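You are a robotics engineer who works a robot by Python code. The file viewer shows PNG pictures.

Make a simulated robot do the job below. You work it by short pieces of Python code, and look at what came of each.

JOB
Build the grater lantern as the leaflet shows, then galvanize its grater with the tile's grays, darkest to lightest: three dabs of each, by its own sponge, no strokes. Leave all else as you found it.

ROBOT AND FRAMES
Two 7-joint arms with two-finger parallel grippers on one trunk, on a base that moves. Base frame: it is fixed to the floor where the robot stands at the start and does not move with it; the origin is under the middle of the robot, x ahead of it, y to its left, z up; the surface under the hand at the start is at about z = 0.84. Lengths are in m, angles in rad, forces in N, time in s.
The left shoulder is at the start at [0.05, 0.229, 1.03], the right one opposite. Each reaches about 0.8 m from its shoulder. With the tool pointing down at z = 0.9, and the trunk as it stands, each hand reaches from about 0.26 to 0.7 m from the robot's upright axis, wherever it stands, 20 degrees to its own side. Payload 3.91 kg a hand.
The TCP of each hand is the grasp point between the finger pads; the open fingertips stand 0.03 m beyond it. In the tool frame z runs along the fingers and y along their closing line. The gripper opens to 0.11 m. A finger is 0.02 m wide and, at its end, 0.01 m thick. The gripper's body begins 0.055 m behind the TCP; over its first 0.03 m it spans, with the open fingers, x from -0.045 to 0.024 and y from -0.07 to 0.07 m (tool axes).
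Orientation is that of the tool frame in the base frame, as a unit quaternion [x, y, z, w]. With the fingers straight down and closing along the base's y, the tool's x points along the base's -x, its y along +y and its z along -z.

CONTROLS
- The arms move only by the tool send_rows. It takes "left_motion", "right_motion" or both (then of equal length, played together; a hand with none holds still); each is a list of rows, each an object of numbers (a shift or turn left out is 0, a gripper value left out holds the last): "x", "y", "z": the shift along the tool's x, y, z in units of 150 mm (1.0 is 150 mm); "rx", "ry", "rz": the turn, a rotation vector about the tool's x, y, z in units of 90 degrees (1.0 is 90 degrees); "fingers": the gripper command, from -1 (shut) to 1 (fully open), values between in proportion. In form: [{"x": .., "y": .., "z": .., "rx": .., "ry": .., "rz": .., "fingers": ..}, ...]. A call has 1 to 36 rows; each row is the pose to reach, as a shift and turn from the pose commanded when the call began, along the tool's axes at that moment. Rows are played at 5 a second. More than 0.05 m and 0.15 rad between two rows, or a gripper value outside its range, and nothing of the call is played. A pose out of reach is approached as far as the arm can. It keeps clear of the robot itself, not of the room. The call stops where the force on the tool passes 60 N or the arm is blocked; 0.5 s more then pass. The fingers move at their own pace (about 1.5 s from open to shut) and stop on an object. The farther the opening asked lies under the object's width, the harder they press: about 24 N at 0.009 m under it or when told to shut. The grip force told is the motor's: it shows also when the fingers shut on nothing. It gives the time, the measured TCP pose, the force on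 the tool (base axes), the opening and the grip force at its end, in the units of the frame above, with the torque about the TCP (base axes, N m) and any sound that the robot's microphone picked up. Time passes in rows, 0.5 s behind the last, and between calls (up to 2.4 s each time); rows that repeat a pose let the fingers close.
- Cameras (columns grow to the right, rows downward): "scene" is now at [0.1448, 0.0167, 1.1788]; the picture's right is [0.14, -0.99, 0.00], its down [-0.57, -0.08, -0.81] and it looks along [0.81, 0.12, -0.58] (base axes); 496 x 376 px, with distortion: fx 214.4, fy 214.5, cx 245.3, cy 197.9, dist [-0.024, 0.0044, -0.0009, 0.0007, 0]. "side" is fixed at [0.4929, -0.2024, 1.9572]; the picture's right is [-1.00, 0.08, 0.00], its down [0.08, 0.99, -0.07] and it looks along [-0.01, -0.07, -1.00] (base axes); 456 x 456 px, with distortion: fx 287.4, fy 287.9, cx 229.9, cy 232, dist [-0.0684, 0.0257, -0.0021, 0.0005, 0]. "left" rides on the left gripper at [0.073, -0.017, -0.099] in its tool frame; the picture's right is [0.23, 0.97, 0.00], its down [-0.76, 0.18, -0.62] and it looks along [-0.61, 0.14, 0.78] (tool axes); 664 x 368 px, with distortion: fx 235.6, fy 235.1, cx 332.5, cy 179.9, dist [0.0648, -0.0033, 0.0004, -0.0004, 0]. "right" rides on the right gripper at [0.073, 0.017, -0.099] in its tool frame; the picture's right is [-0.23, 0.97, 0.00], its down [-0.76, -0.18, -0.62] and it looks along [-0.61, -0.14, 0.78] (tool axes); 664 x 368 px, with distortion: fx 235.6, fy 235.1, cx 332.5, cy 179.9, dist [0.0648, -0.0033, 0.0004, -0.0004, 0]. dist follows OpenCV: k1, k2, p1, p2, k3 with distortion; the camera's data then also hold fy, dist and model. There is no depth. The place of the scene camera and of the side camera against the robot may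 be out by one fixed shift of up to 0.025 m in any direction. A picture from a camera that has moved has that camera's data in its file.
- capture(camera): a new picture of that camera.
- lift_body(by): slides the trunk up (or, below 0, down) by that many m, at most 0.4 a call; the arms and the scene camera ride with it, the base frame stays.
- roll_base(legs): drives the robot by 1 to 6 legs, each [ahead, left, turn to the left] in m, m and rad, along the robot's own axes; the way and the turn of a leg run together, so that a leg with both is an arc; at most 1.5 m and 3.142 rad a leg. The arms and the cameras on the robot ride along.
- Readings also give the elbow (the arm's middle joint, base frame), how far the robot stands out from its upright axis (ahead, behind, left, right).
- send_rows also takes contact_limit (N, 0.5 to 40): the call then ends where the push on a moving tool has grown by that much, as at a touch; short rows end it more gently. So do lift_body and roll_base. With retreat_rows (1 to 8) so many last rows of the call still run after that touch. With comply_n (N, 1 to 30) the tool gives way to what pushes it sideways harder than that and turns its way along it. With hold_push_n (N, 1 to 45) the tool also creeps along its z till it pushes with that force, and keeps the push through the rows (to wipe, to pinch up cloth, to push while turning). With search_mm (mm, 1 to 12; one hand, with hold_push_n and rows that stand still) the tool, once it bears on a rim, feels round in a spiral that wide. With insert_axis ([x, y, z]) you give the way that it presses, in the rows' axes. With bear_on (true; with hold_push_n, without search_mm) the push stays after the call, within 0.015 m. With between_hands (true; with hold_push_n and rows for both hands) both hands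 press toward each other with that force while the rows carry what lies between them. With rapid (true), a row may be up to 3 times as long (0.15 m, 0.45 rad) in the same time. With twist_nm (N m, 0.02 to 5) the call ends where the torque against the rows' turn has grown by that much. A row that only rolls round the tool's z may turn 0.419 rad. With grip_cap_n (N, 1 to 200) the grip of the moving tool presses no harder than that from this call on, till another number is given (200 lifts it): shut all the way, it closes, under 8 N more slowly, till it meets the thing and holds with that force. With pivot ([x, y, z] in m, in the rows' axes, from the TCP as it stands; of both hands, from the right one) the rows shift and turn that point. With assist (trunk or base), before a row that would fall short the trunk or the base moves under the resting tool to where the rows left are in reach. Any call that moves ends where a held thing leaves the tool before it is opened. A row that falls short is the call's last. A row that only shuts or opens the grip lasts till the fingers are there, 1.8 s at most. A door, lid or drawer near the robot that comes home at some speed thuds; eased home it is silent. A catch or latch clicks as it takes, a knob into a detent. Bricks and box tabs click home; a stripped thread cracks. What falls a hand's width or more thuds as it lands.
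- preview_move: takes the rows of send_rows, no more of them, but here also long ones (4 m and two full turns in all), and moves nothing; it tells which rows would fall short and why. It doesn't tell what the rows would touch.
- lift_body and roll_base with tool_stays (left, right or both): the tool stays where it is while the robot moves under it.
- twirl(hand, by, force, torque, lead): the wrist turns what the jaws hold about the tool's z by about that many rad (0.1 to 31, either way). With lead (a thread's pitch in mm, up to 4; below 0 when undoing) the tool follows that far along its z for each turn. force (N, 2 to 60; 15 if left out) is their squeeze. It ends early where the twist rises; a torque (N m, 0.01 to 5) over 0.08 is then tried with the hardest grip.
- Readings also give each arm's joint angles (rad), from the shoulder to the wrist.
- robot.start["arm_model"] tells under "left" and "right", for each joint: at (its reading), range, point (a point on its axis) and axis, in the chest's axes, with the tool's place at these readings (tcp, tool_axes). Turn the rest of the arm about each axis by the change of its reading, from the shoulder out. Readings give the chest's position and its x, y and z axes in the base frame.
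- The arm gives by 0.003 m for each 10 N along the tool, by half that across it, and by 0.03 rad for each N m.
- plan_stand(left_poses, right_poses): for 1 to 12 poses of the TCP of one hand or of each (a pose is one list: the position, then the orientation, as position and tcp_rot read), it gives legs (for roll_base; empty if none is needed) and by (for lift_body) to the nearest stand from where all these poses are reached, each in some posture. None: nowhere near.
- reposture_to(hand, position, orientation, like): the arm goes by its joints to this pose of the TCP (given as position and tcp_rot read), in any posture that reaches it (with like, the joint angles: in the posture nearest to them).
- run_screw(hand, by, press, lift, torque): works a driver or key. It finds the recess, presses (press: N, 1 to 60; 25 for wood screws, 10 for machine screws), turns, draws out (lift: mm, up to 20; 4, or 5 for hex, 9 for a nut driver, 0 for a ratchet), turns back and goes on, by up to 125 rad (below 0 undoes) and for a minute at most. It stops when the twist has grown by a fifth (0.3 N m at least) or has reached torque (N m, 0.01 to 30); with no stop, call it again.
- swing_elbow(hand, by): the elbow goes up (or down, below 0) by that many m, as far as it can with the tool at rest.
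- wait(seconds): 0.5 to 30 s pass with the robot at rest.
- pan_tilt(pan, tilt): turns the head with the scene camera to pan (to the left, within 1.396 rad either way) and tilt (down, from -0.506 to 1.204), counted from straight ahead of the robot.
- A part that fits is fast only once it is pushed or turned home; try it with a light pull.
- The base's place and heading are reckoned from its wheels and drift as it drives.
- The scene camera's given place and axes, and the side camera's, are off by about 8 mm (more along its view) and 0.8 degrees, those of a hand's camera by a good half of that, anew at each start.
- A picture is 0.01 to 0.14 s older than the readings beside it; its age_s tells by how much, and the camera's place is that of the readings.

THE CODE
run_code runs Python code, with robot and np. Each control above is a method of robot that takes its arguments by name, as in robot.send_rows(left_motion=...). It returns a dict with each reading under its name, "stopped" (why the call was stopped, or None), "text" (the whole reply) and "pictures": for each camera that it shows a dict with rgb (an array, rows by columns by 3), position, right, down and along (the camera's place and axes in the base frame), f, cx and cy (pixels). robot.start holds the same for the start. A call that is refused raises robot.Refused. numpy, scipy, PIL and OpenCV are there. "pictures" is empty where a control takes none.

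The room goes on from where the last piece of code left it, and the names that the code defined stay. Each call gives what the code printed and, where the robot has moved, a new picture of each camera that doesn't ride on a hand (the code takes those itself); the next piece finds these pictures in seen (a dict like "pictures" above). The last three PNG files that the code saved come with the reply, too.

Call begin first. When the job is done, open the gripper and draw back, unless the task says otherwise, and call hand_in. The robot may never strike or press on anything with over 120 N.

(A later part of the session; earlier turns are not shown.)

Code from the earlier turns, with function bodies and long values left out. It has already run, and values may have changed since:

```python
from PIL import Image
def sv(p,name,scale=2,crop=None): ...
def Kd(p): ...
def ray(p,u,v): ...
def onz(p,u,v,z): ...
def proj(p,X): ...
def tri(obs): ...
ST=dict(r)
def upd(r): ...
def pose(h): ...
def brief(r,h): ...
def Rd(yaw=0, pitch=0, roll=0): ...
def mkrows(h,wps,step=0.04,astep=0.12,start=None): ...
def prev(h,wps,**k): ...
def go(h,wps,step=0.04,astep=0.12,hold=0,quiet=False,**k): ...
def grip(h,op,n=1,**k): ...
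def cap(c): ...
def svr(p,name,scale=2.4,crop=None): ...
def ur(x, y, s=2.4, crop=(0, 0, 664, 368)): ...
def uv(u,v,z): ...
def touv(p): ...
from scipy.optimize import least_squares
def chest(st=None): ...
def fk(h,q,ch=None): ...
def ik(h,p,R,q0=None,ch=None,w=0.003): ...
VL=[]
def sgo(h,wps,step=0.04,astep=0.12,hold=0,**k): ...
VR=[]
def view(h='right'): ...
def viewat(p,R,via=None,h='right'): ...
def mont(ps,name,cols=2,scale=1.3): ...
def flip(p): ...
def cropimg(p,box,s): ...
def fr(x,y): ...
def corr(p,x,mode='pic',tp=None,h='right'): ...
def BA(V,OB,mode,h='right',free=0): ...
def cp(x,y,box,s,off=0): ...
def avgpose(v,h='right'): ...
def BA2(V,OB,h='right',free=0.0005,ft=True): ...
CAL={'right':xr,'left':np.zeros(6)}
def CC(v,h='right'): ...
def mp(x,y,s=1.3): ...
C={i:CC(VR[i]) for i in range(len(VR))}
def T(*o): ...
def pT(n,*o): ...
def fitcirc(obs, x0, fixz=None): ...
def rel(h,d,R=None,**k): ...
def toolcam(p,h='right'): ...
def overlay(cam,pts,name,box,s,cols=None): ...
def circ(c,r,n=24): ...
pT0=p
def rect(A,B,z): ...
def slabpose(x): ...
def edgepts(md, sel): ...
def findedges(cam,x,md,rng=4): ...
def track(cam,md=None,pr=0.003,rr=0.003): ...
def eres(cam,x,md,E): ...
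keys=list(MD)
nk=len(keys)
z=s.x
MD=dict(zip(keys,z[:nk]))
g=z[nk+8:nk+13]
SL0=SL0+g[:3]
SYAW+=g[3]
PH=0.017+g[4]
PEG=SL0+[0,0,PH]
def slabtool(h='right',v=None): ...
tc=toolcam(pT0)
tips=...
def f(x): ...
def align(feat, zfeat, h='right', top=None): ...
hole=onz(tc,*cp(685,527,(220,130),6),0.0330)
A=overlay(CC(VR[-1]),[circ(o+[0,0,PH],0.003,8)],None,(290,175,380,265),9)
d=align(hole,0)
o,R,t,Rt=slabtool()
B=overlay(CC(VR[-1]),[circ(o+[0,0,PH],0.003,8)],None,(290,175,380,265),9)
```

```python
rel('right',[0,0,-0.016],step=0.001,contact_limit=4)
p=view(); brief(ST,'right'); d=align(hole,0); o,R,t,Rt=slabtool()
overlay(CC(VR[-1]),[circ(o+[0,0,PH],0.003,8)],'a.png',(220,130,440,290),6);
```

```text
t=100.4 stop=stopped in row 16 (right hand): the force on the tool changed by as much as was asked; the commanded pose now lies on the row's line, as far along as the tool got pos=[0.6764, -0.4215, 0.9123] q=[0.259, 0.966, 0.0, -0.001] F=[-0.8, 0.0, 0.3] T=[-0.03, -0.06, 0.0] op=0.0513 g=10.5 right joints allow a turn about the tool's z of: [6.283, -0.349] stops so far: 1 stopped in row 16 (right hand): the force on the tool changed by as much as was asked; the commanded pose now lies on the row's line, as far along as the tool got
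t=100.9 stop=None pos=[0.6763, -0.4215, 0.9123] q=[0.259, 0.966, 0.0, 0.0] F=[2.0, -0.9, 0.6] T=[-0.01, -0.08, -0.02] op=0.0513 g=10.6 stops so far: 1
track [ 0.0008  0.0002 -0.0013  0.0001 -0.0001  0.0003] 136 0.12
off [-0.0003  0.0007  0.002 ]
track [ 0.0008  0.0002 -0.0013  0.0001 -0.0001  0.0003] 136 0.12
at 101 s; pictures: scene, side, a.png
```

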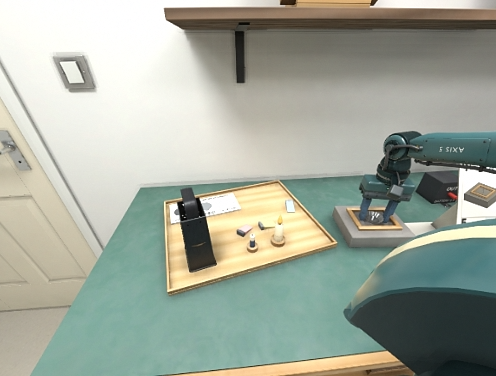

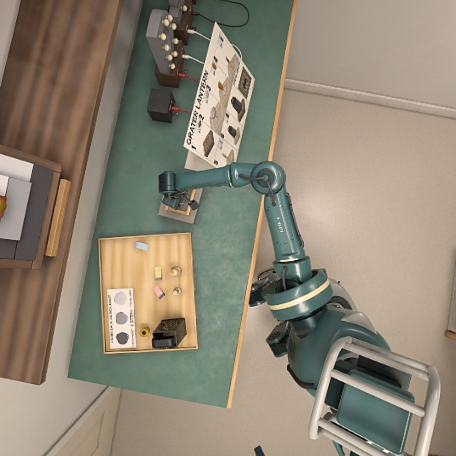

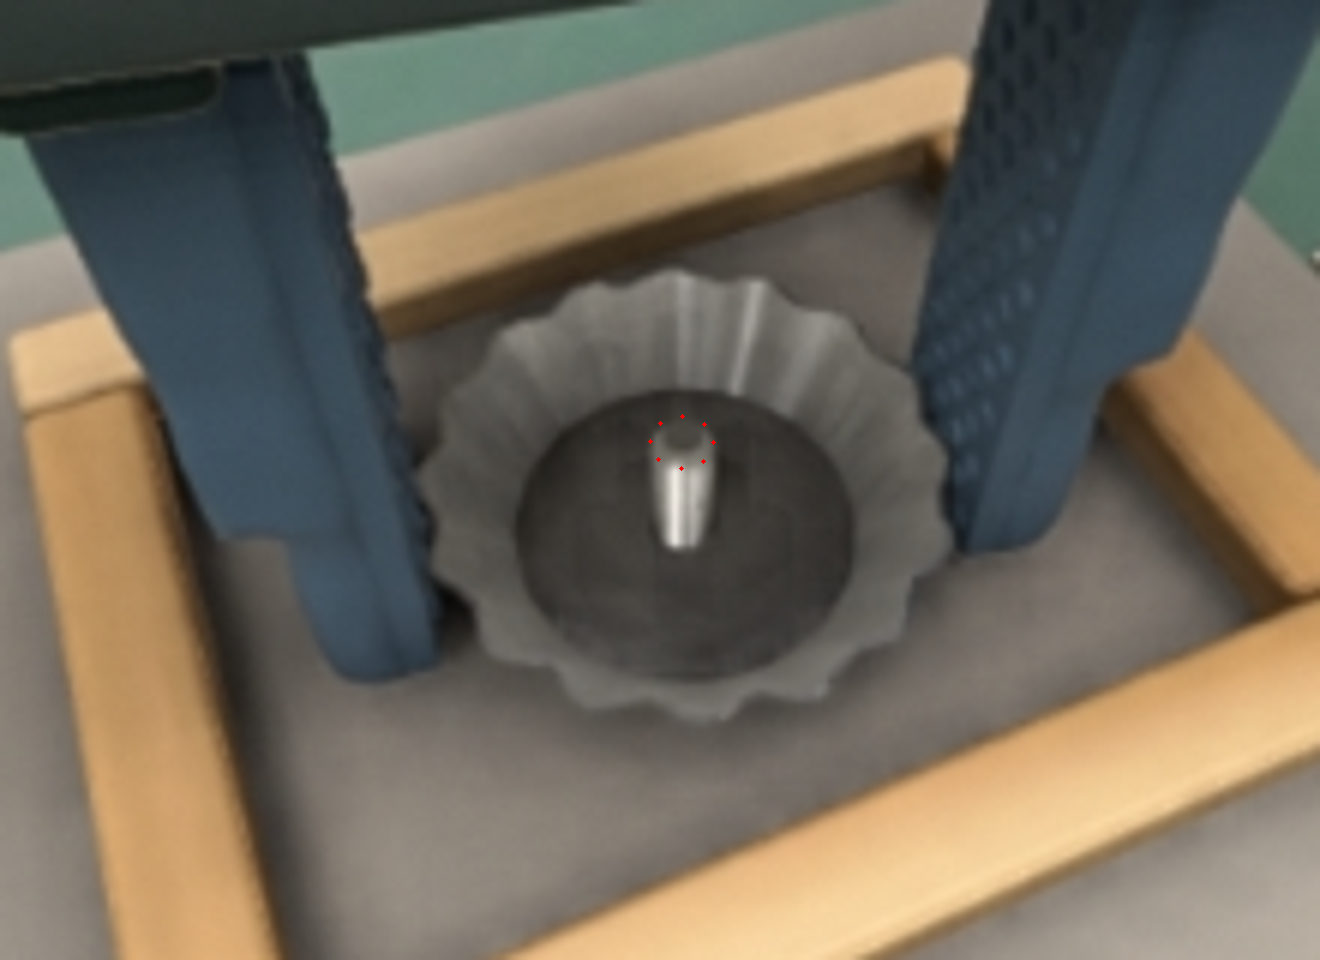

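```python
grip('right',0.060,n=4)
rel('right',[0,0,0.05],step=0.01)
p=view(); slabtool(); svr(p,'a.png',4,(180,0,480,250))
grip('right',0.11,n=3)
n0=len(VR)
viewat(uv(0.76,0.10,1.10),Rd(40,0),via=[(uv(0.75,-0.2,1.05),Rd(-30,0)),(uv(0.72,-0.02,1.09),Rd(0,0))])
mont([v[0] for v in VR[n0:]],'b.png',1,2.4)
```

```text
t=102.0 stop=None pos=[0.6759, -0.4222, 0.912] q=[0.259, 0.966, 0.0, 0.0] F=[-0.3, -0.2, -0.2] T=[0.0, 0.0, -0.01] op=0.0603 g=0.1 right joints allow a turn about the tool's z of: [6.283, -0.349] stops so far: 1
t=103.5 stop=None pos=[0.674, -0.4211, 0.9628] q=[0.259, 0.966, 0.0, 0.001] F=[0.7, 0.5, 0.1] T=[-0.01, -0.01, 0.01] op=0.0603 g=0.0 right joints allow a turn about the tool's z of: [5.76, -0.349] stops so far: 1
track [-0.0003 -0.0002 -0.0005 -0.0005  0.0007 -0.0001] 195 0.15
t=105.4 stop=None pos=[0.674, -0.4212, 0.9628] q=[0.259, 0.966, 0.0, 0.0] F=[-0.4, 0.0, 0.4] T=[-0.02, 0.01, -0.03] op=0.1095 g=0.0 right joints allow a turn about the tool's z of: [5.76, -0.349] stops so far: 1
20 [0.7606 0.0992 1.098 ] elbow [ 0.6221 -0.1424  1.1744] [1.717, 1.114, -1.304, 1.621, -1.478, 1.962, -2.95]
at 109 s; pictures: scene, side, a.png, b.png
```

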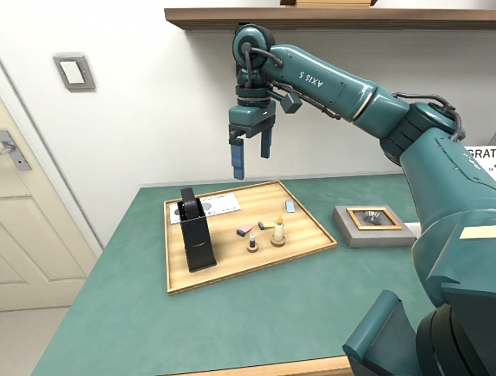

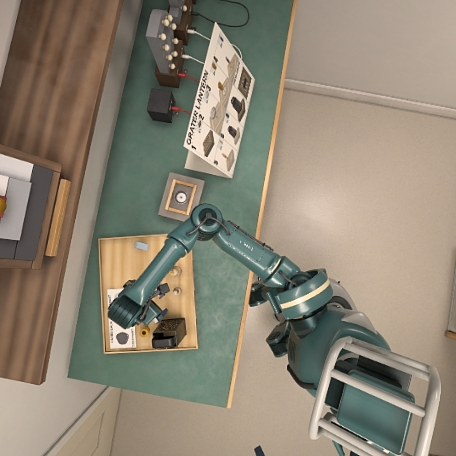

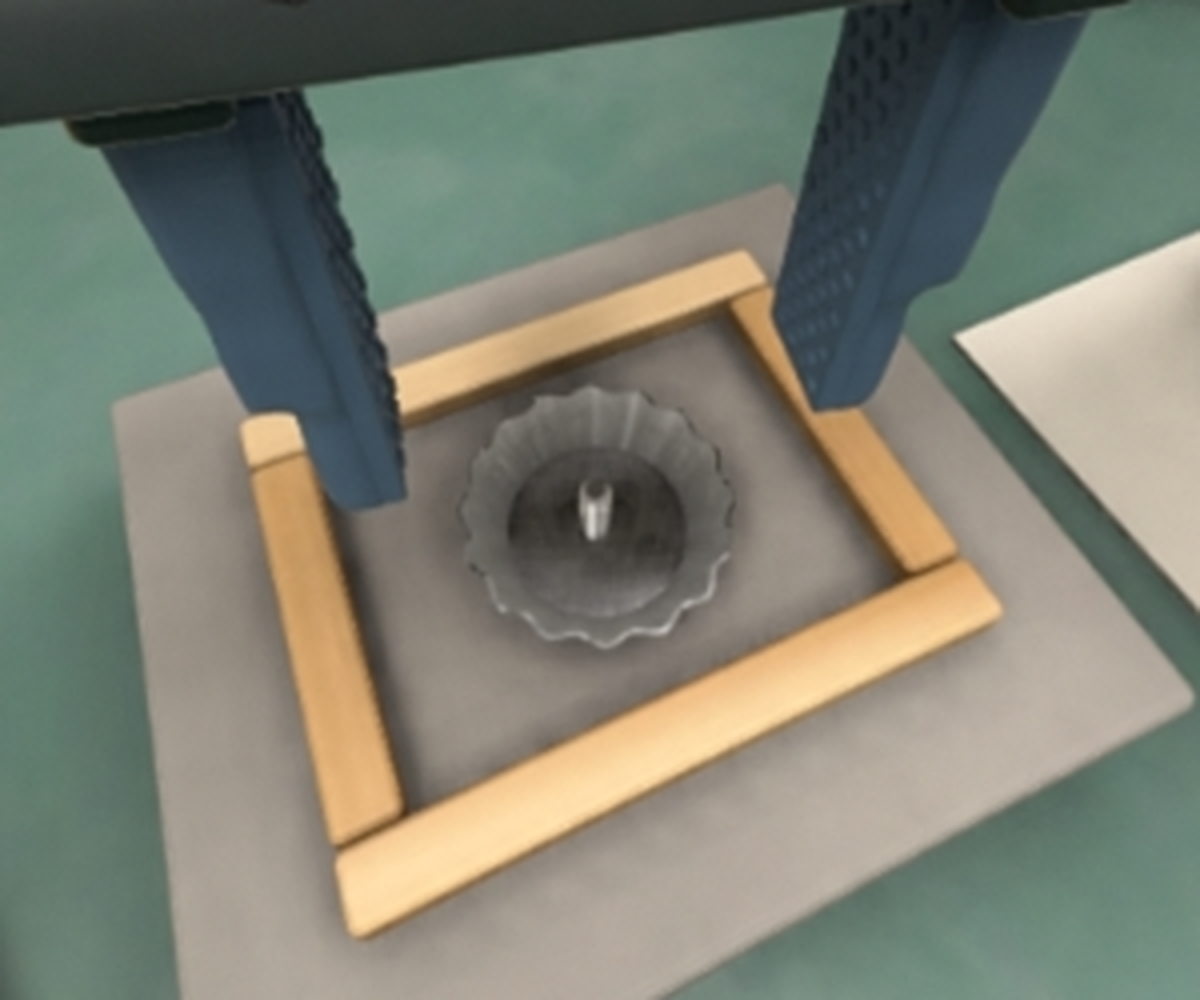

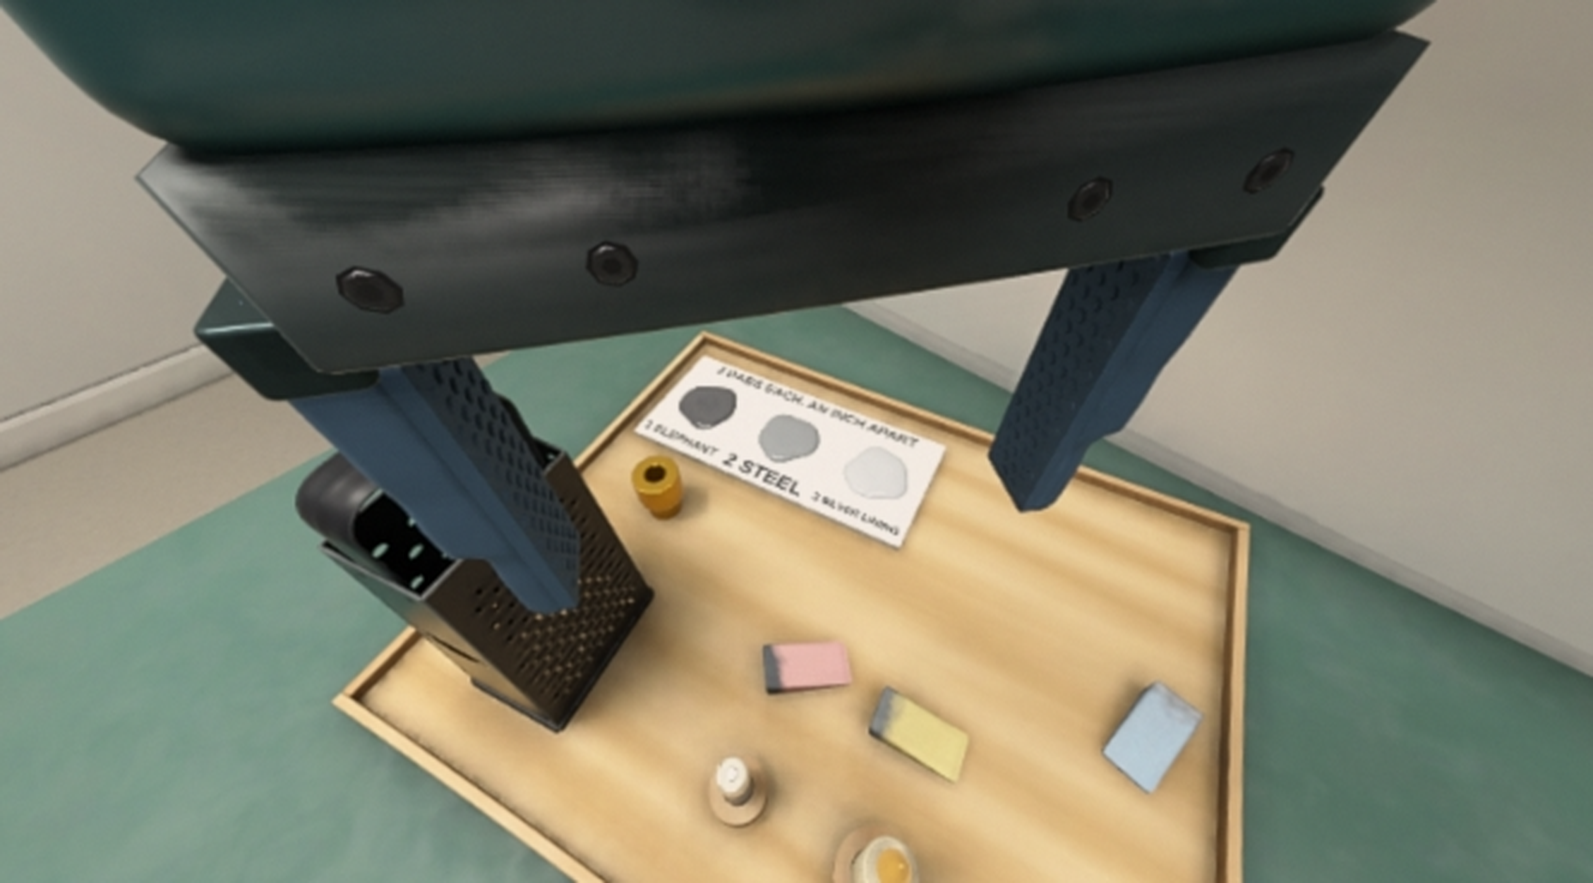

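```python
viewat(uv(0.66,0.17,1.10),Rd(45,-8))
viewat(uv(0.70,0.25,1.11),Rd(0,5))
viewat(uv(0.79,0.22,1.10),Rd(25,8))
mont([v[0] for v in VR[n0:]],'a.png',2,1.3)
for i in range(len(VR)): C[i]=CC(VR[i])
```

```text
21 [0.6601 0.1687 1.1002] elbow [ 0.6357 -0.0968  1.2183] [1.951, 0.937, -1.592, 1.812, -1.211, 1.916, -2.653]
22 [0.7    0.2513 1.1113] elbow [ 0.6442 -0.0437  1.2364] [1.979, 0.747, -1.641, 1.621, -1.342, 1.735, -1.906]
23 [0.7907 0.2192 1.1004] elbow [ 0.6462 -0.0589  1.2209] [1.909, 0.815, -1.639, 1.398, -1.442, 1.669, -2.646]
at 115 s; pictures: scene, side, a.png
```

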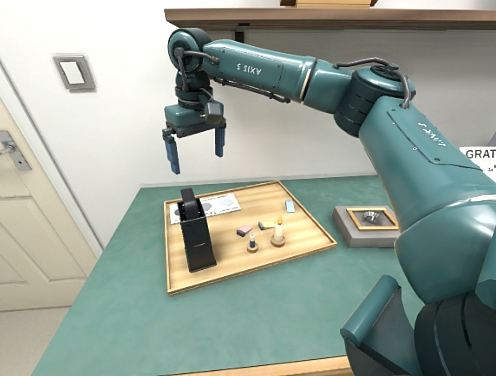

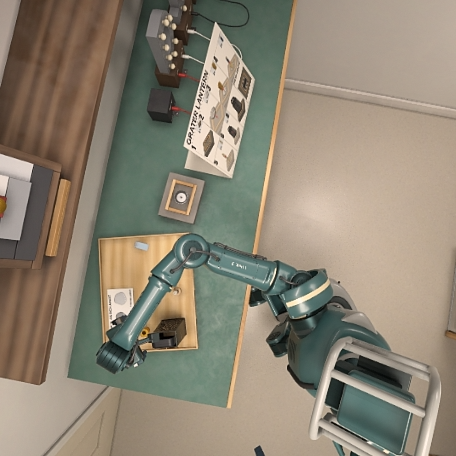

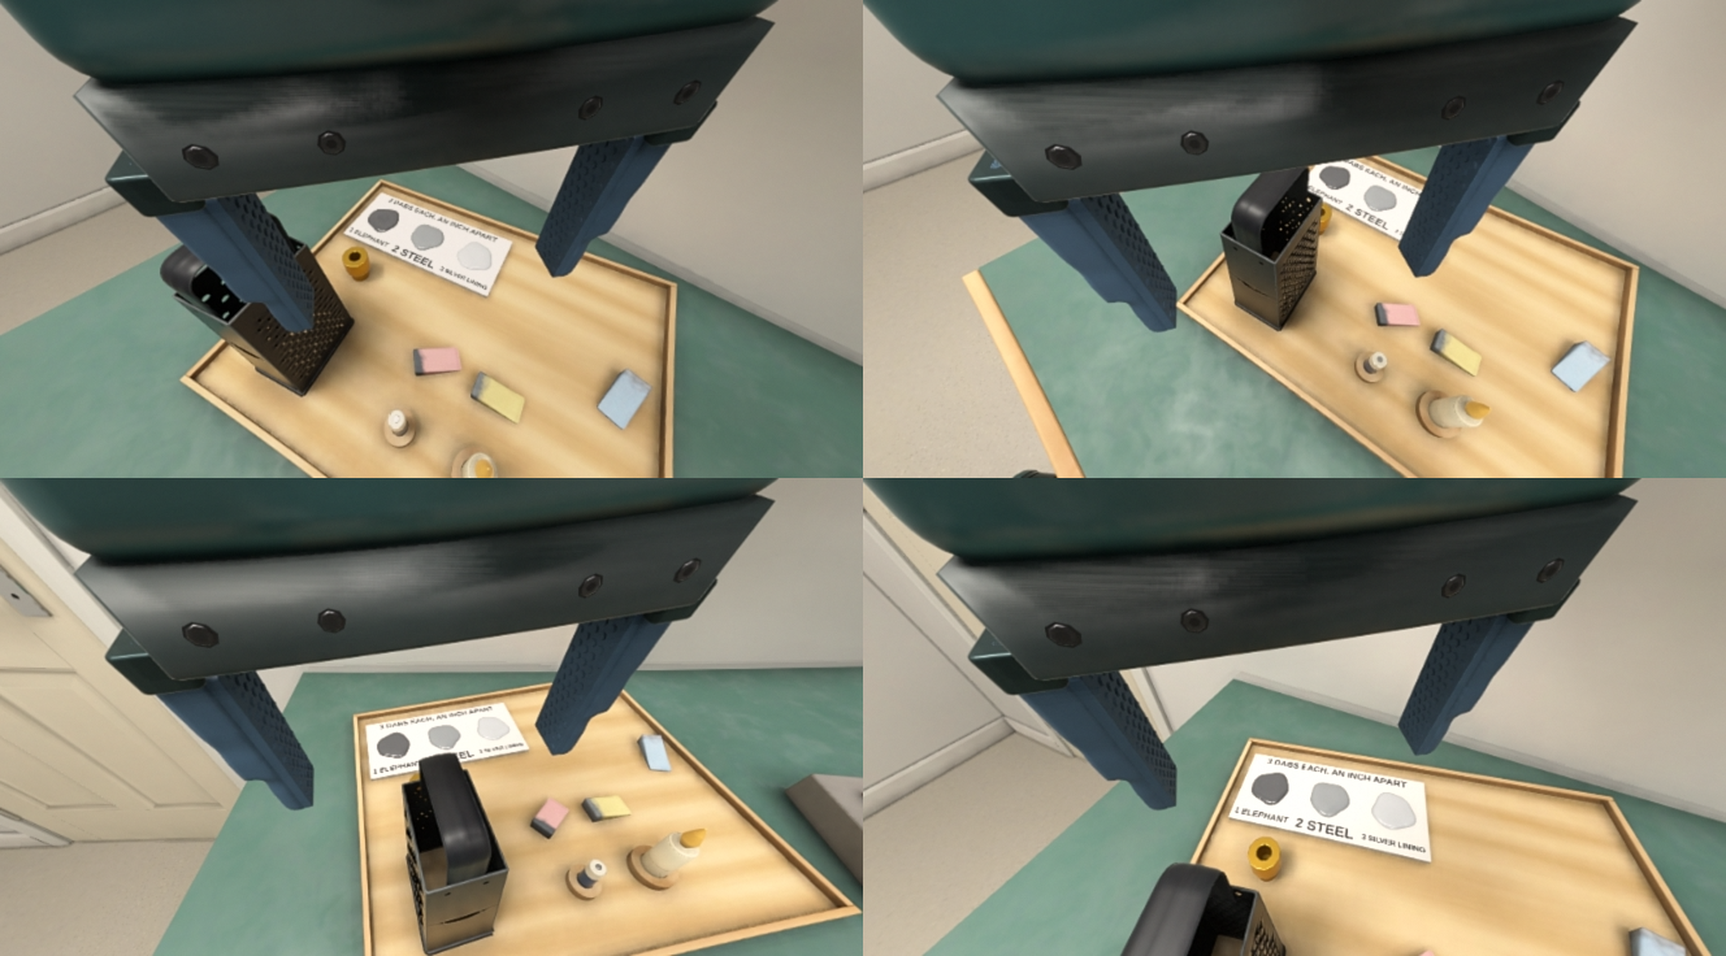

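```python
br=pT('brass',(20,mp(355,256)),(23,mp(1264,852)),(7,mp(983,342)))
g1=pT('grater bot near-right',(20,mp(303,395)),(21,mp(1281,330)),(22,mp(494,937)))
g2=pT('grater bot far-right',(20,mp(354,322)),(21,mp(1317,273)),(7,mp(1084,394)))
g3=pT('grater bot near-left',(20,mp(255,369)),(21,mp(1235,305)),(22,mp(424,953)))
t1=pT('top near-right',(20,mp(230,324)),(21,mp(1276,262)),(22,mp(508,871)))
t2=pT('top near-left',(20,mp(175,295)),(21,mp(1222,231)),(22,mp(422,892)))
t3=pT('top far-right',(20,mp(306,246)),(21,mp(1322,196)),(23,mp(1257,890)))
for n,o in dict(p1=[(20,mp(383,220)),(22,mp(393,745)),(23,mp(1270,788))],p2=[(20,mp(427,237)),(22,mp(444,736)),(23,mp(1329,799))],p3=[(20,mp(474,255)),(22,mp(492,728)),(23,mp(1391,810))]).items(): pT(n,*o)
Image.fromarray(np.hstack([cropimg(VR[21][0],(250,120,380,270),6),cropimg(VR[22][0],(290,200,420,350),6)])).save('a.png')
```

```text
brass [0.8141 0.2739 0.8792] [0.0008, 0.0018, 0.0016]
grater bot near-right [0.6765 0.1994 0.8502] [0.001, 0.0017, 0.0025]
grater bot far-right [0.7613 0.2211 0.8474] [0.0018, 0.0005, 0.0022]
grater bot near-left [0.6601 0.2624 0.8447] [0.0013, 0.0022, 0.0024]
top near-right [0.6824 0.2083 0.9986] [0.0003, 0.0006, 0.0005]
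top near-left [0.6701 0.2596 0.9965] [0.001, 0.0005, 0.0005]
top far-right [0.7551 0.2297 0.9967] [0.0019, 0.0011, 0.001]
p1 [0.897  0.3148 0.8535] [0.0015, 0.0011, 0.0005]
p2 [0.9135 0.2409 0.855 ] [0.0009, 0.0005, 0.0006]
p3 [0.9292 0.1698 0.857 ] [0.0002, 0.0014, 0.0017]
at 115 s; pictures: a.png
```

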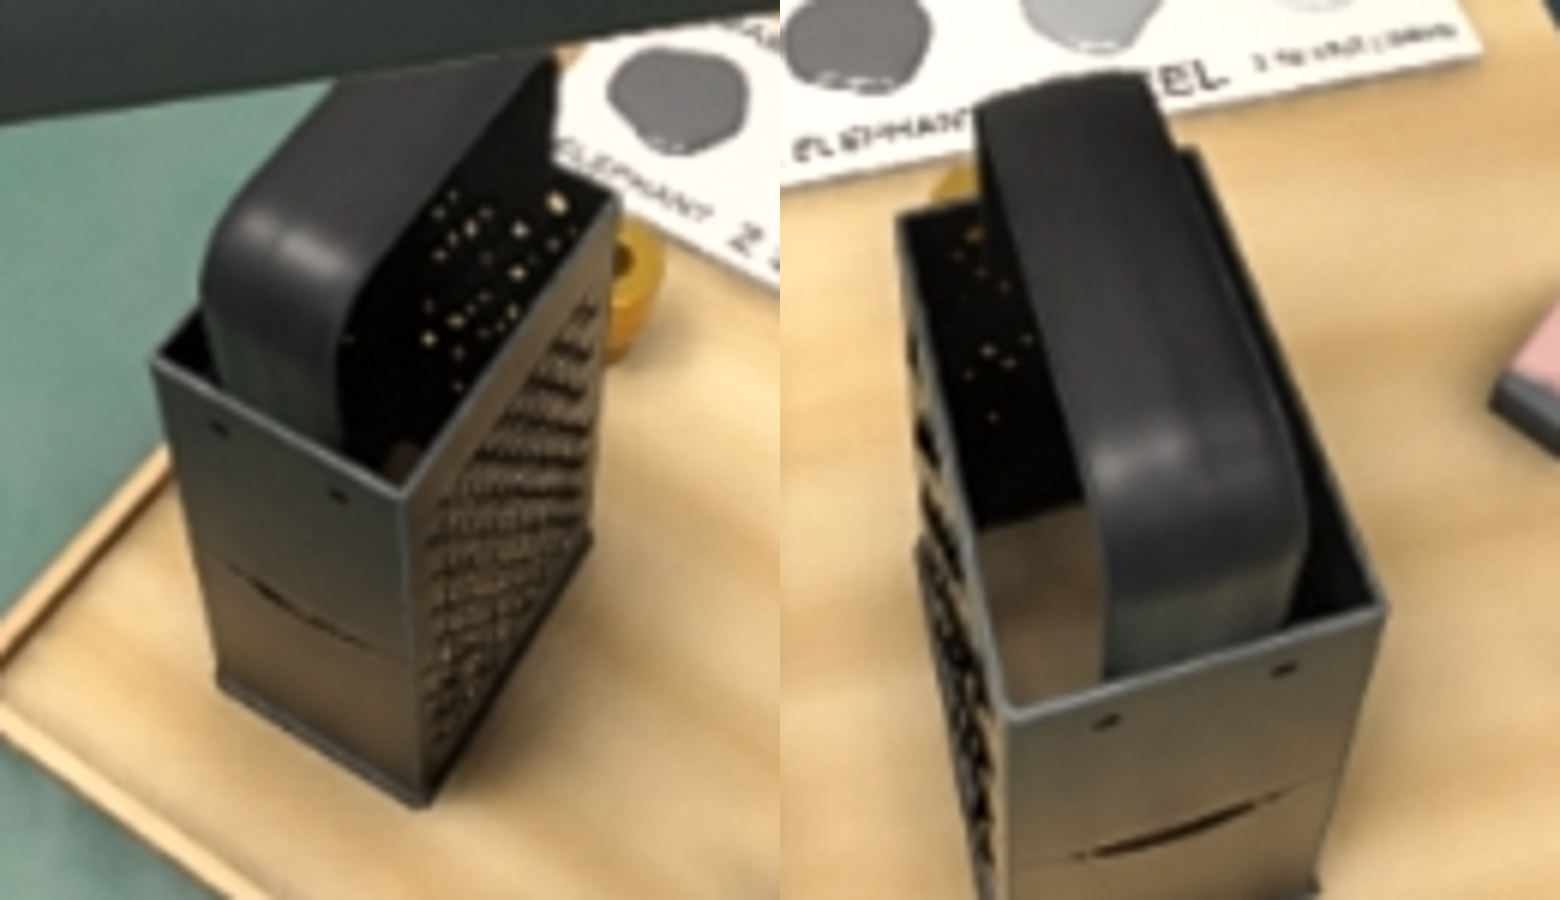

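```python
sgo('right',[(uv(0.80,0.20,1.11),Rd(-70,0)),(uv(0.82,0.22,1.10),Rd(-178.5,-6))])
grip('right',0.05,n=4)
viewat(uv(0.835,0.28,1.06),Rd(-178.5,-8))
svr(VR[-1][0],'a.png'); sv(cap('scene'),'b.png',4,(100,0,350,280))
```

```text
Traceback (most recent call last):
  File "code40", line 2, in <module>
    sgo('right',[(uv(0.80,0.20,1.11),Rd(-70,0)),(uv(0.82,0.22,1.10),Rd(-178.5,-6))])
    ~~~^^^^^^^^^^^^^^^^^^^^^^^^^^^^^^^^^^^^^^^^^^^^^^^^^^^^^^^^^^^^^^^^^^^^^^^^^^^^^
  File "code18", line 6, in sgo
    raise RuntimeError(r['text'])
RuntimeError: right hand would fall short: row 27, 28, 29, 30 (row 27: joint 7 at its end (1 is at the shoulder); short by 0.002 m and 2.793 rad; another posture of the arm reaches the last pose; with assist the robot looks for a place from which the rows are in reach)
at 115 s; pictures: scene, side
```

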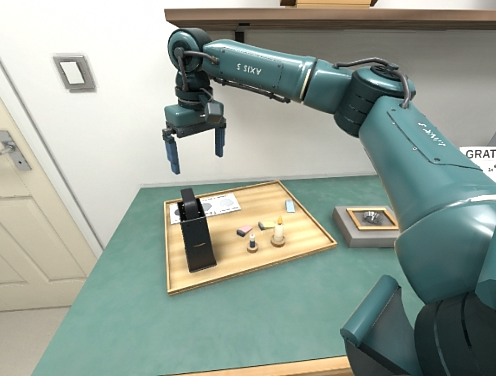

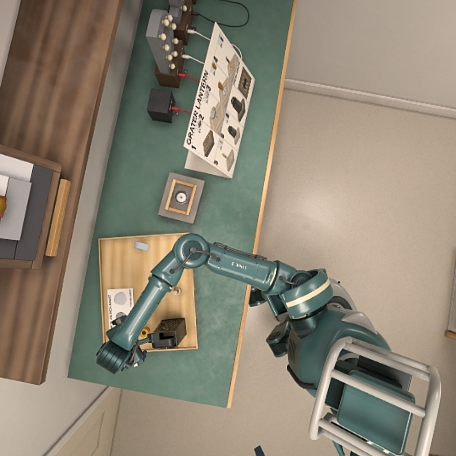

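```python
sgo('right',[(uv(0.80,0.20,1.11),Rd(-70,0))])
sgo('right',[(uv(0.81,0.22,1.10),Rd(-178.5,0))])
grip('right',0.05,n=4)
viewat(uv(0.83,0.278,1.04),Rd(-178.5,5),via=[(uv(0.83,0.278,1.085),Rd(-178.5,2))])
svr(VR[-1][0],'a.png'); sv(cap('scene'),'b.png',4,(100,0,350,280))
```

```text
t=118.6 stop=None pos=[0.8256, 0.0029, 1.1094] q=[0.574, 0.819, 0.005, -0.001] F=[0.4, -0.8, 0.4] T=[-0.03, -0.03, 0.03] op=0.1095 g=0.1 right joints allow a turn about the tool's z of: [4.189, -1.92] stops so far: 1
t=122.2 stop=None pos=[0.8386, 0.0151, 1.1] q=[1.0, 0.014, -0.002, 0.002] F=[0.9, 0.2, 0.1] T=[-0.04, 0.02, 0.0] op=0.1095 g=0.0 right joints allow a turn about the tool's z of: [2.269, -3.665] stops so far: 1
t=125.3 stop=None pos=[0.8387, 0.0152, 1.0997] q=[1.0, 0.014, -0.002, 0.002] F=[-0.1, 0.5, 0.2] T=[0.01, 0.04, 0.02] op=0.0503 g=0.0 right joints allow a turn about the tool's z of: [2.269, -3.665] stops so far: 1
24 [0.8293 0.2789 1.041 ] elbow [0.6447 0.0591 1.207 ] [1.799, 0.435, -1.808, 0.761, -1.281, 1.695, 0.641]
at 127 s; pictures: scene, side, a.png, b.png
```

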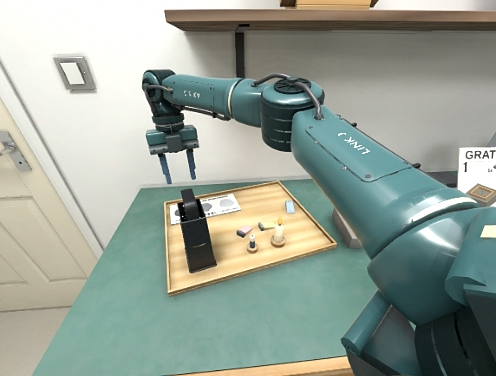

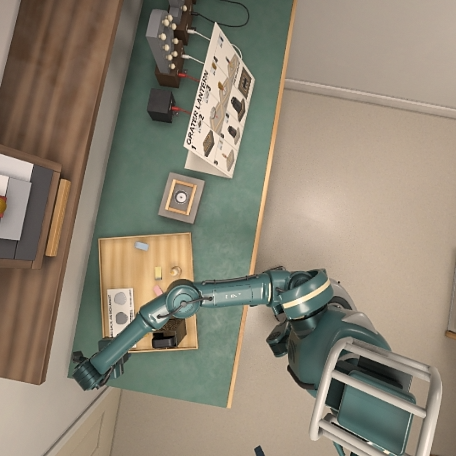

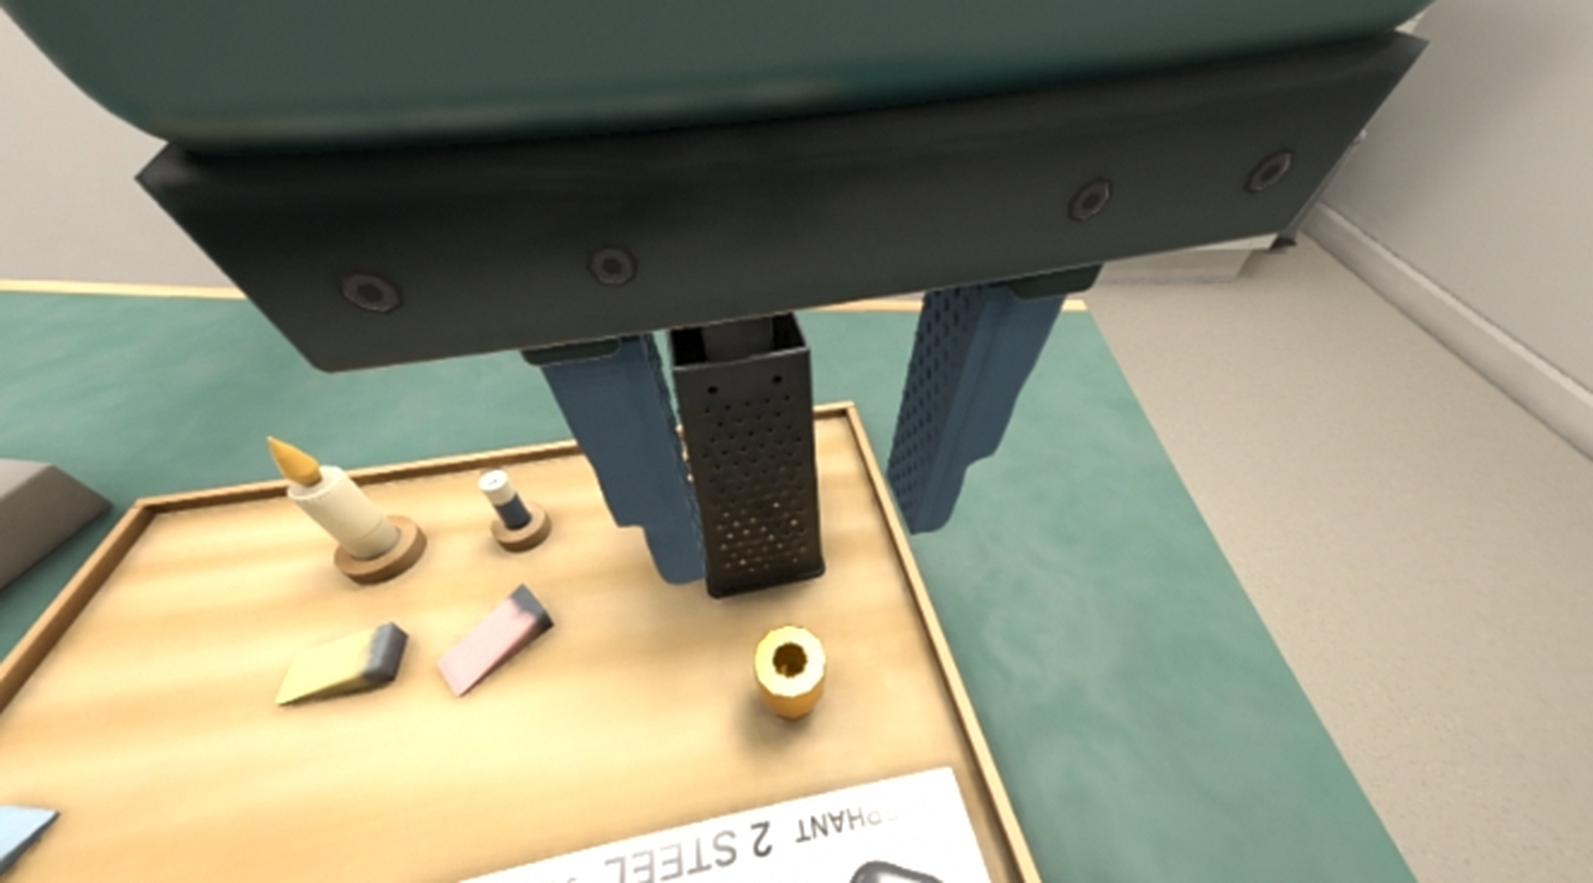

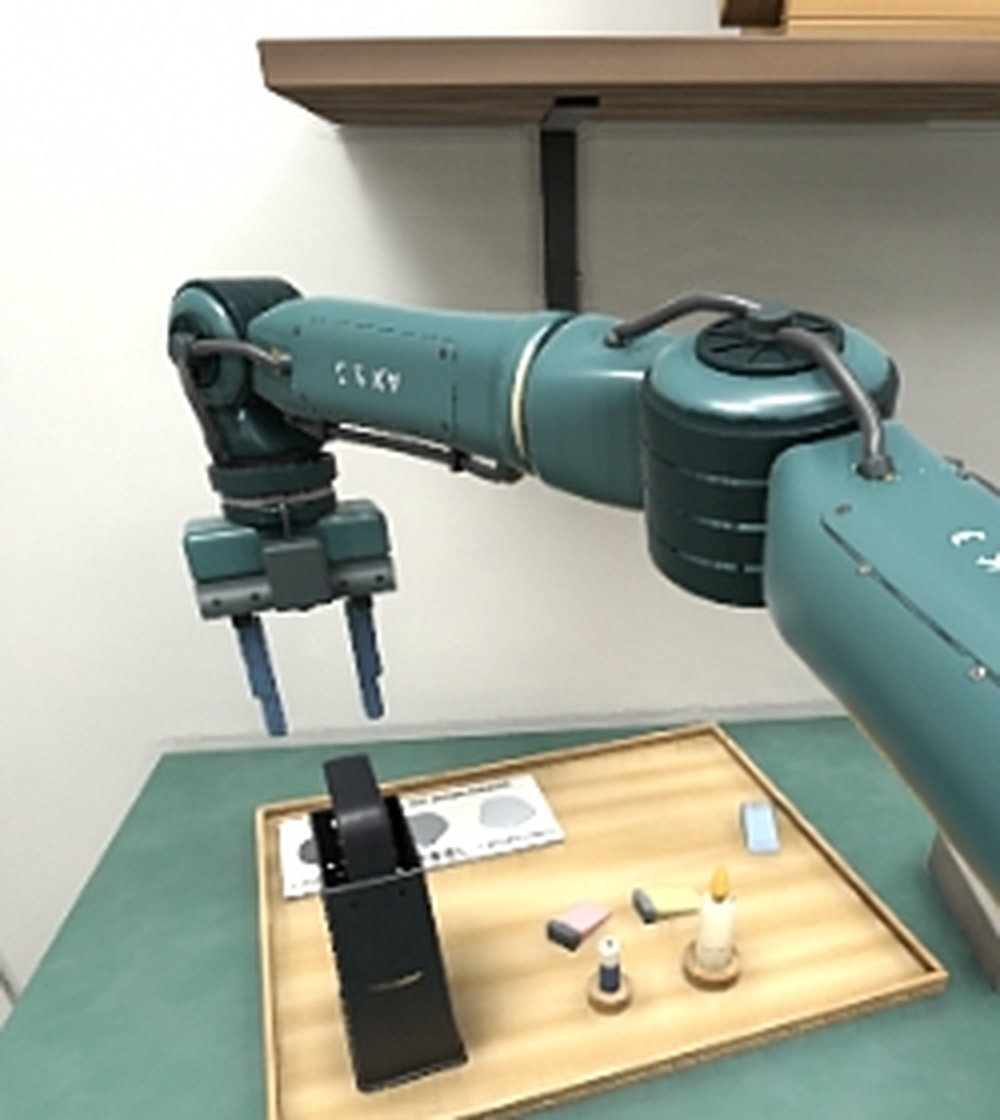

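```python
RB=Rd(-178.5,0)
sgo('right',[(uv(0.824,0.277,0.98),RB)],step=0.01,contact_limit=3); print(touv(np.array(ST['right_elbow'])))
view()
sgo('right',[(uv(0.818,0.275,0.925),RB)],step=0.01,contact_limit=3); print(touv(np.array(ST['right_elbow'])))
view()
bb=(285,190)
Image.fromarray(np.hstack([cropimg(VR[-2][0],(285,210,385,310),8),cropimg(VR[-1][0],(285,180,385,280),8)])).save('a.png')
sv(cap('scene'),'b.png',4,(100,60,350,280))
```

```text
t=130.0 stop=None pos=[0.8671, 0.0705, 0.9798] q=[1.0, 0.013, -0.002, 0.0] F=[0.3, 0.0, 0.0] T=[0.02, 0.0, 0.04] op=0.0503 g=0.1 right joints allow a turn about the tool's z of: [2.269, -3.665] stops so far: 1
[0.6551 0.0334 1.1911]
t=133.2 stop=None pos=[0.8614, 0.068, 0.9244] q=[1.0, 0.013, 0.001, 0.0] F=[0.7, 0.1, 0.0] T=[0.02, 0.0, -0.02] op=0.0503 g=0.1 right joints allow a turn about the tool's z of: [2.269, -3.665] stops so far: 1
[0.6533 0.0235 1.1695]
at 134 s; pictures: scene, side, a.png, b.png
```

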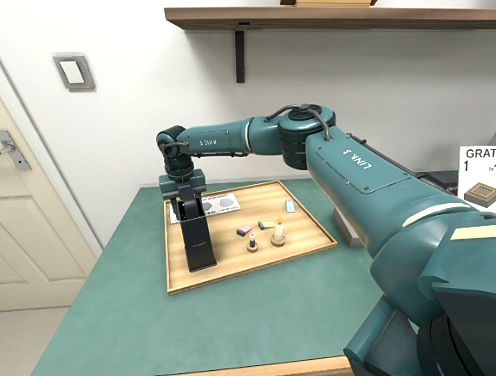

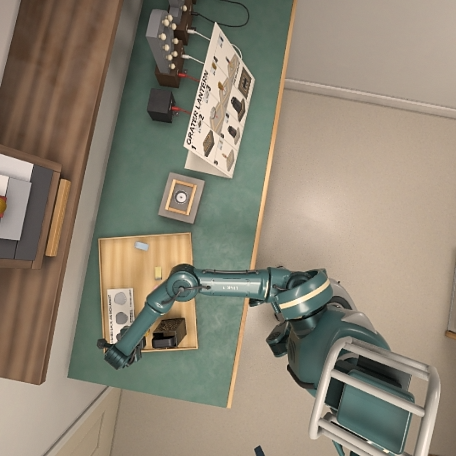

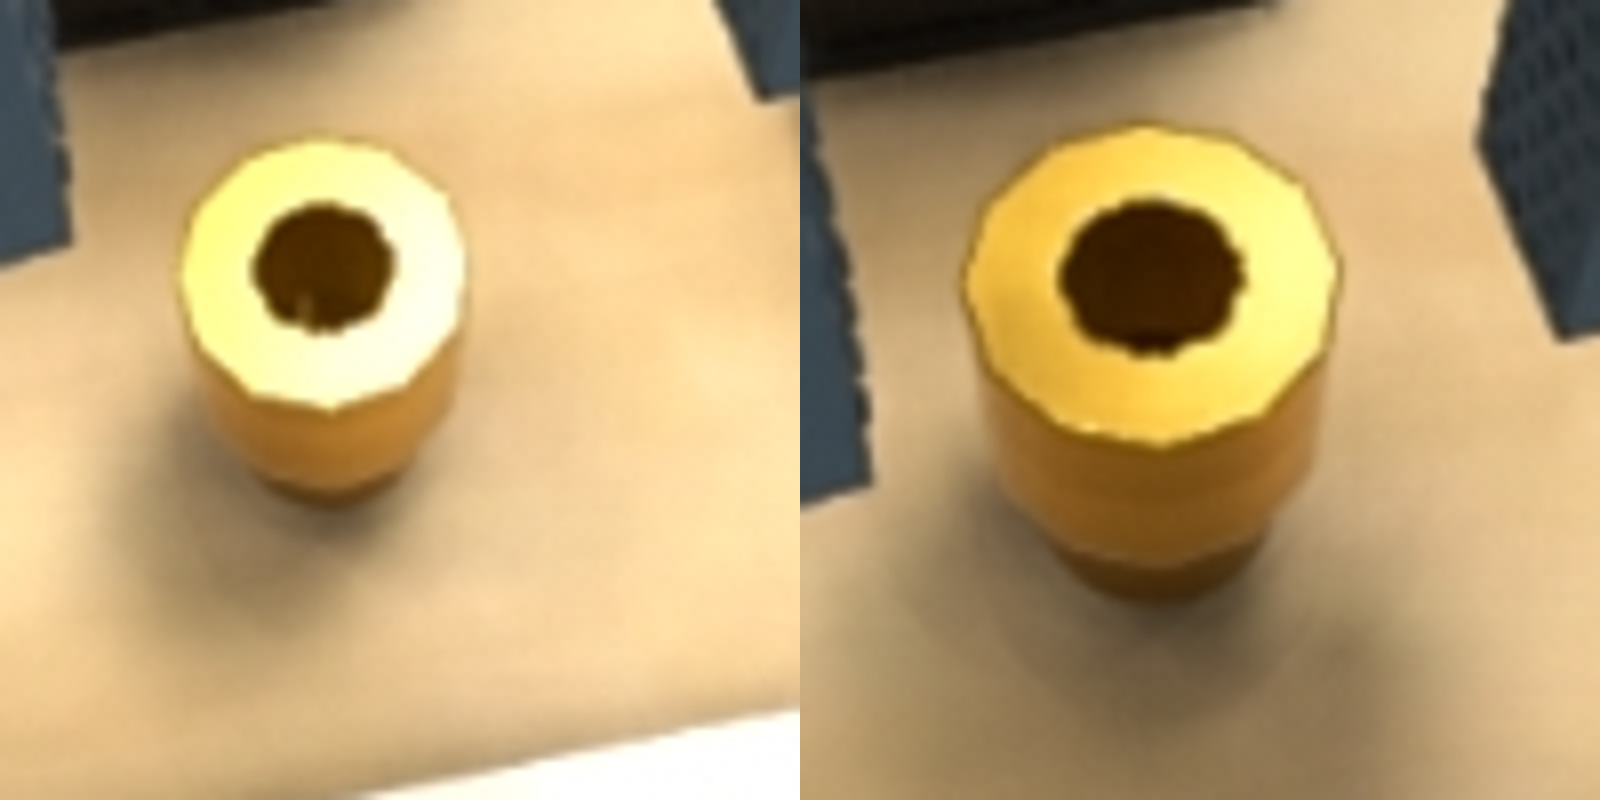

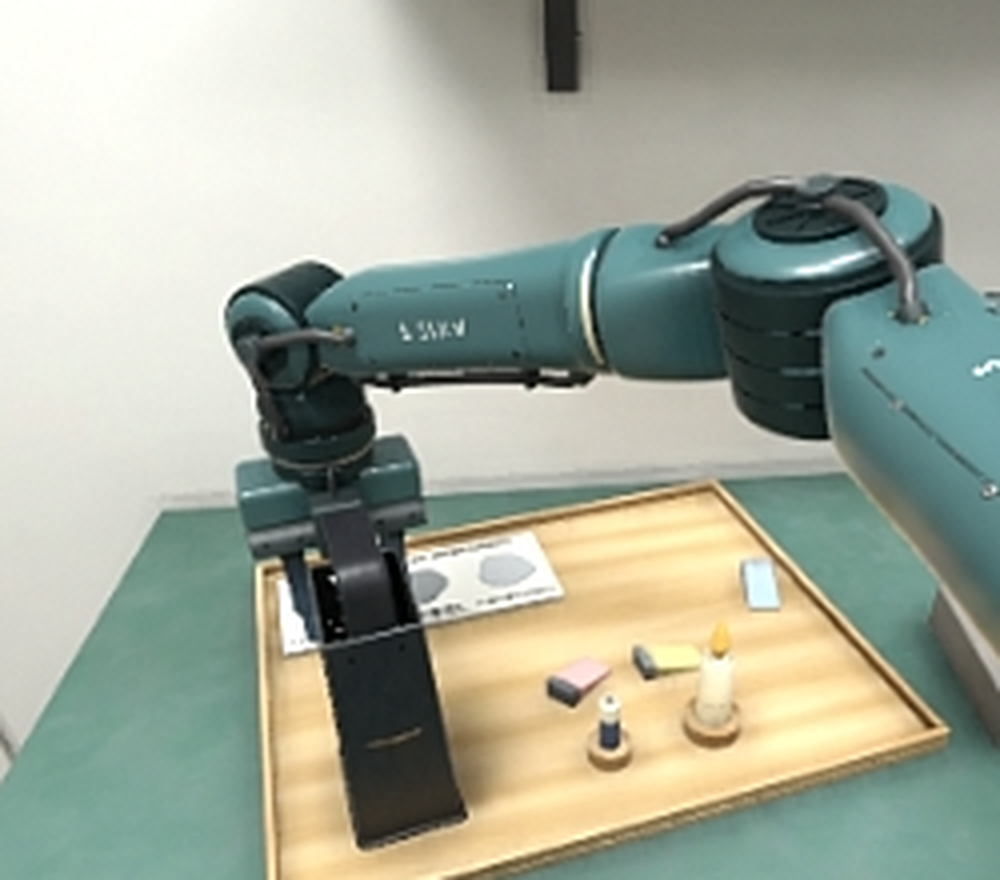

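```python
for i in range(len(VR)): C[i]=CC(VR[i])
v1=[(178,275),(198,200),(252,152),(320,137),(392,148),(446,192),(468,258),(457,332),(408,390),(331,412),(255,395),(197,345)]
v2=[(962,285),(988,205),(1058,145),(1145,122),(1232,137),(1303,188),(1341,262),(1332,345),(1268,415),(1165,450),(1060,432),(983,370)]
n=len(VR)
bt=fitcirc([(C[n-2],[cp(*q,(285,210),8) for q in v1]),(C[n-1],[cp(*q,(285,180),8,800) for q in v2])],[*br[:2],0.88,0.016])
print([round(np.degrees(np.arctan2(*(onz(C[n-1],*cp(*q,(285,180),8,800),bt[2])-bt[:3])[1::-1]))) for q in v2])
fitcirc([(C[n-1],[cp(*q,(285,180),8,800) for q in [(1060,275),(1150,197),(1243,270),(1155,355),(1085,220),(1220,330)]])],[*br[:2],0.88,0.008],fixz=bt[2])
print(touv(tri([(C[n-2],*cp(324,267,(285,210),8)),(C[n-1],*cp(1152,276,(285,180),8,800)),(C[20],*mp(355,256)),(C[23],*mp(1264,852)),(C[7],*mp(983,342))])[0]))
overlay(C[n-1],[circ(bt[:3],bt[3]),circ(bt[:3]-[0,0,0.022],bt[3]),circ([*bt[:2],0.846],0.012)],'a.png',(285,180,385,280),8);
```

```text
circle [0.8075 0.271  0.8795] r 0.0165 rms 0.00023
[-98, -128, -159, 172, 143, 113, 84, 54, 24, -8, -38, -69]
circle [0.8073 0.2708 0.8795] r 0.0081 rms 7e-05
[0.8113 0.271  0.8848]
at 134 s; pictures: a.png
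```

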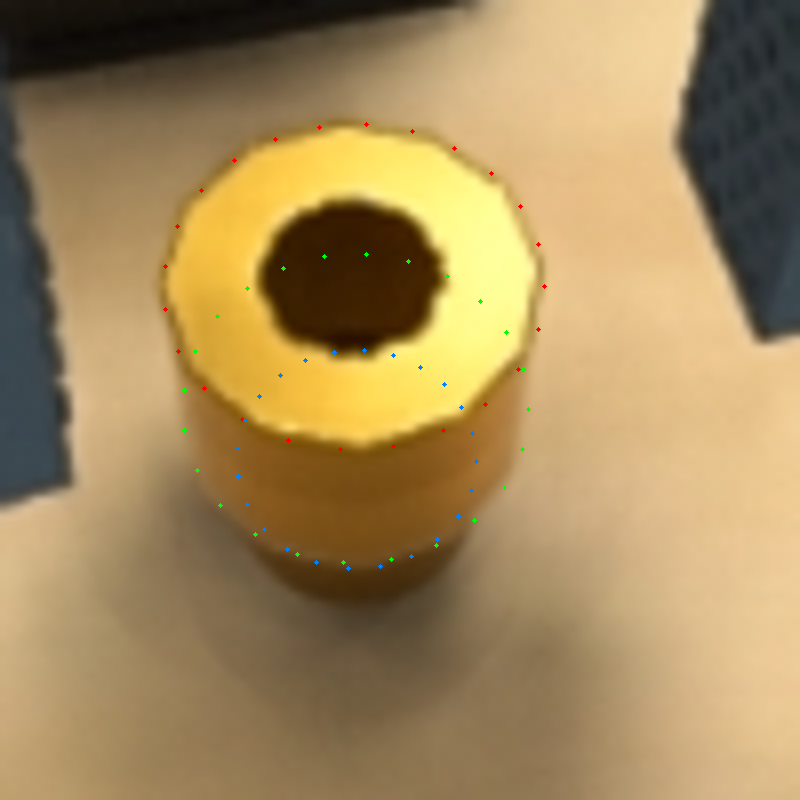

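```python
bt=fitcirc([(C[n-1],[cp(*q,(285,180),8,800) for q in v2])],[*br[:2],0.886,0.016],fixz=0.886)
A=overlay(C[n-1],[circ(bt[:3],bt[3]),circ(bt[:3]-[0,0,0.022],bt[3]),circ([*bt[:2],0.846],0.012)],None,(285,180,385,280),8);
RB=Rd(-172,0)
sgo('right',[([*bt[:2],0.922],RB),([*bt[:2],0.896],RB)],step=0.005,contact_limit=3)
p=view()
B=overlay(CC(VR[-1]),[circ(bt[:3],bt[3]),circ(bt[:3]-[0,0,0.022],bt[3]),circ([*bt[:2],0.846],0.012)],None,(285,160,385,260),8);
Image.fromarray(np.hstack([A,B])).save('a.png')
```

```text
circle [0.8116 0.2711 0.886 ] r 0.0158 rms 0.00011
t=135.7 stop=None pos=[0.8523, 0.066, 0.8962] q=[0.998, 0.069, 0.001, 0.0] F=[0.2, 0.0, -0.4] T=[-0.01, 0.0, 0.02] op=0.0503 g=0.1 right joints allow a turn about the tool's z of: [2.269, -3.665] stops so far: 1
at 136 s; pictures: scene, side, a.png
```

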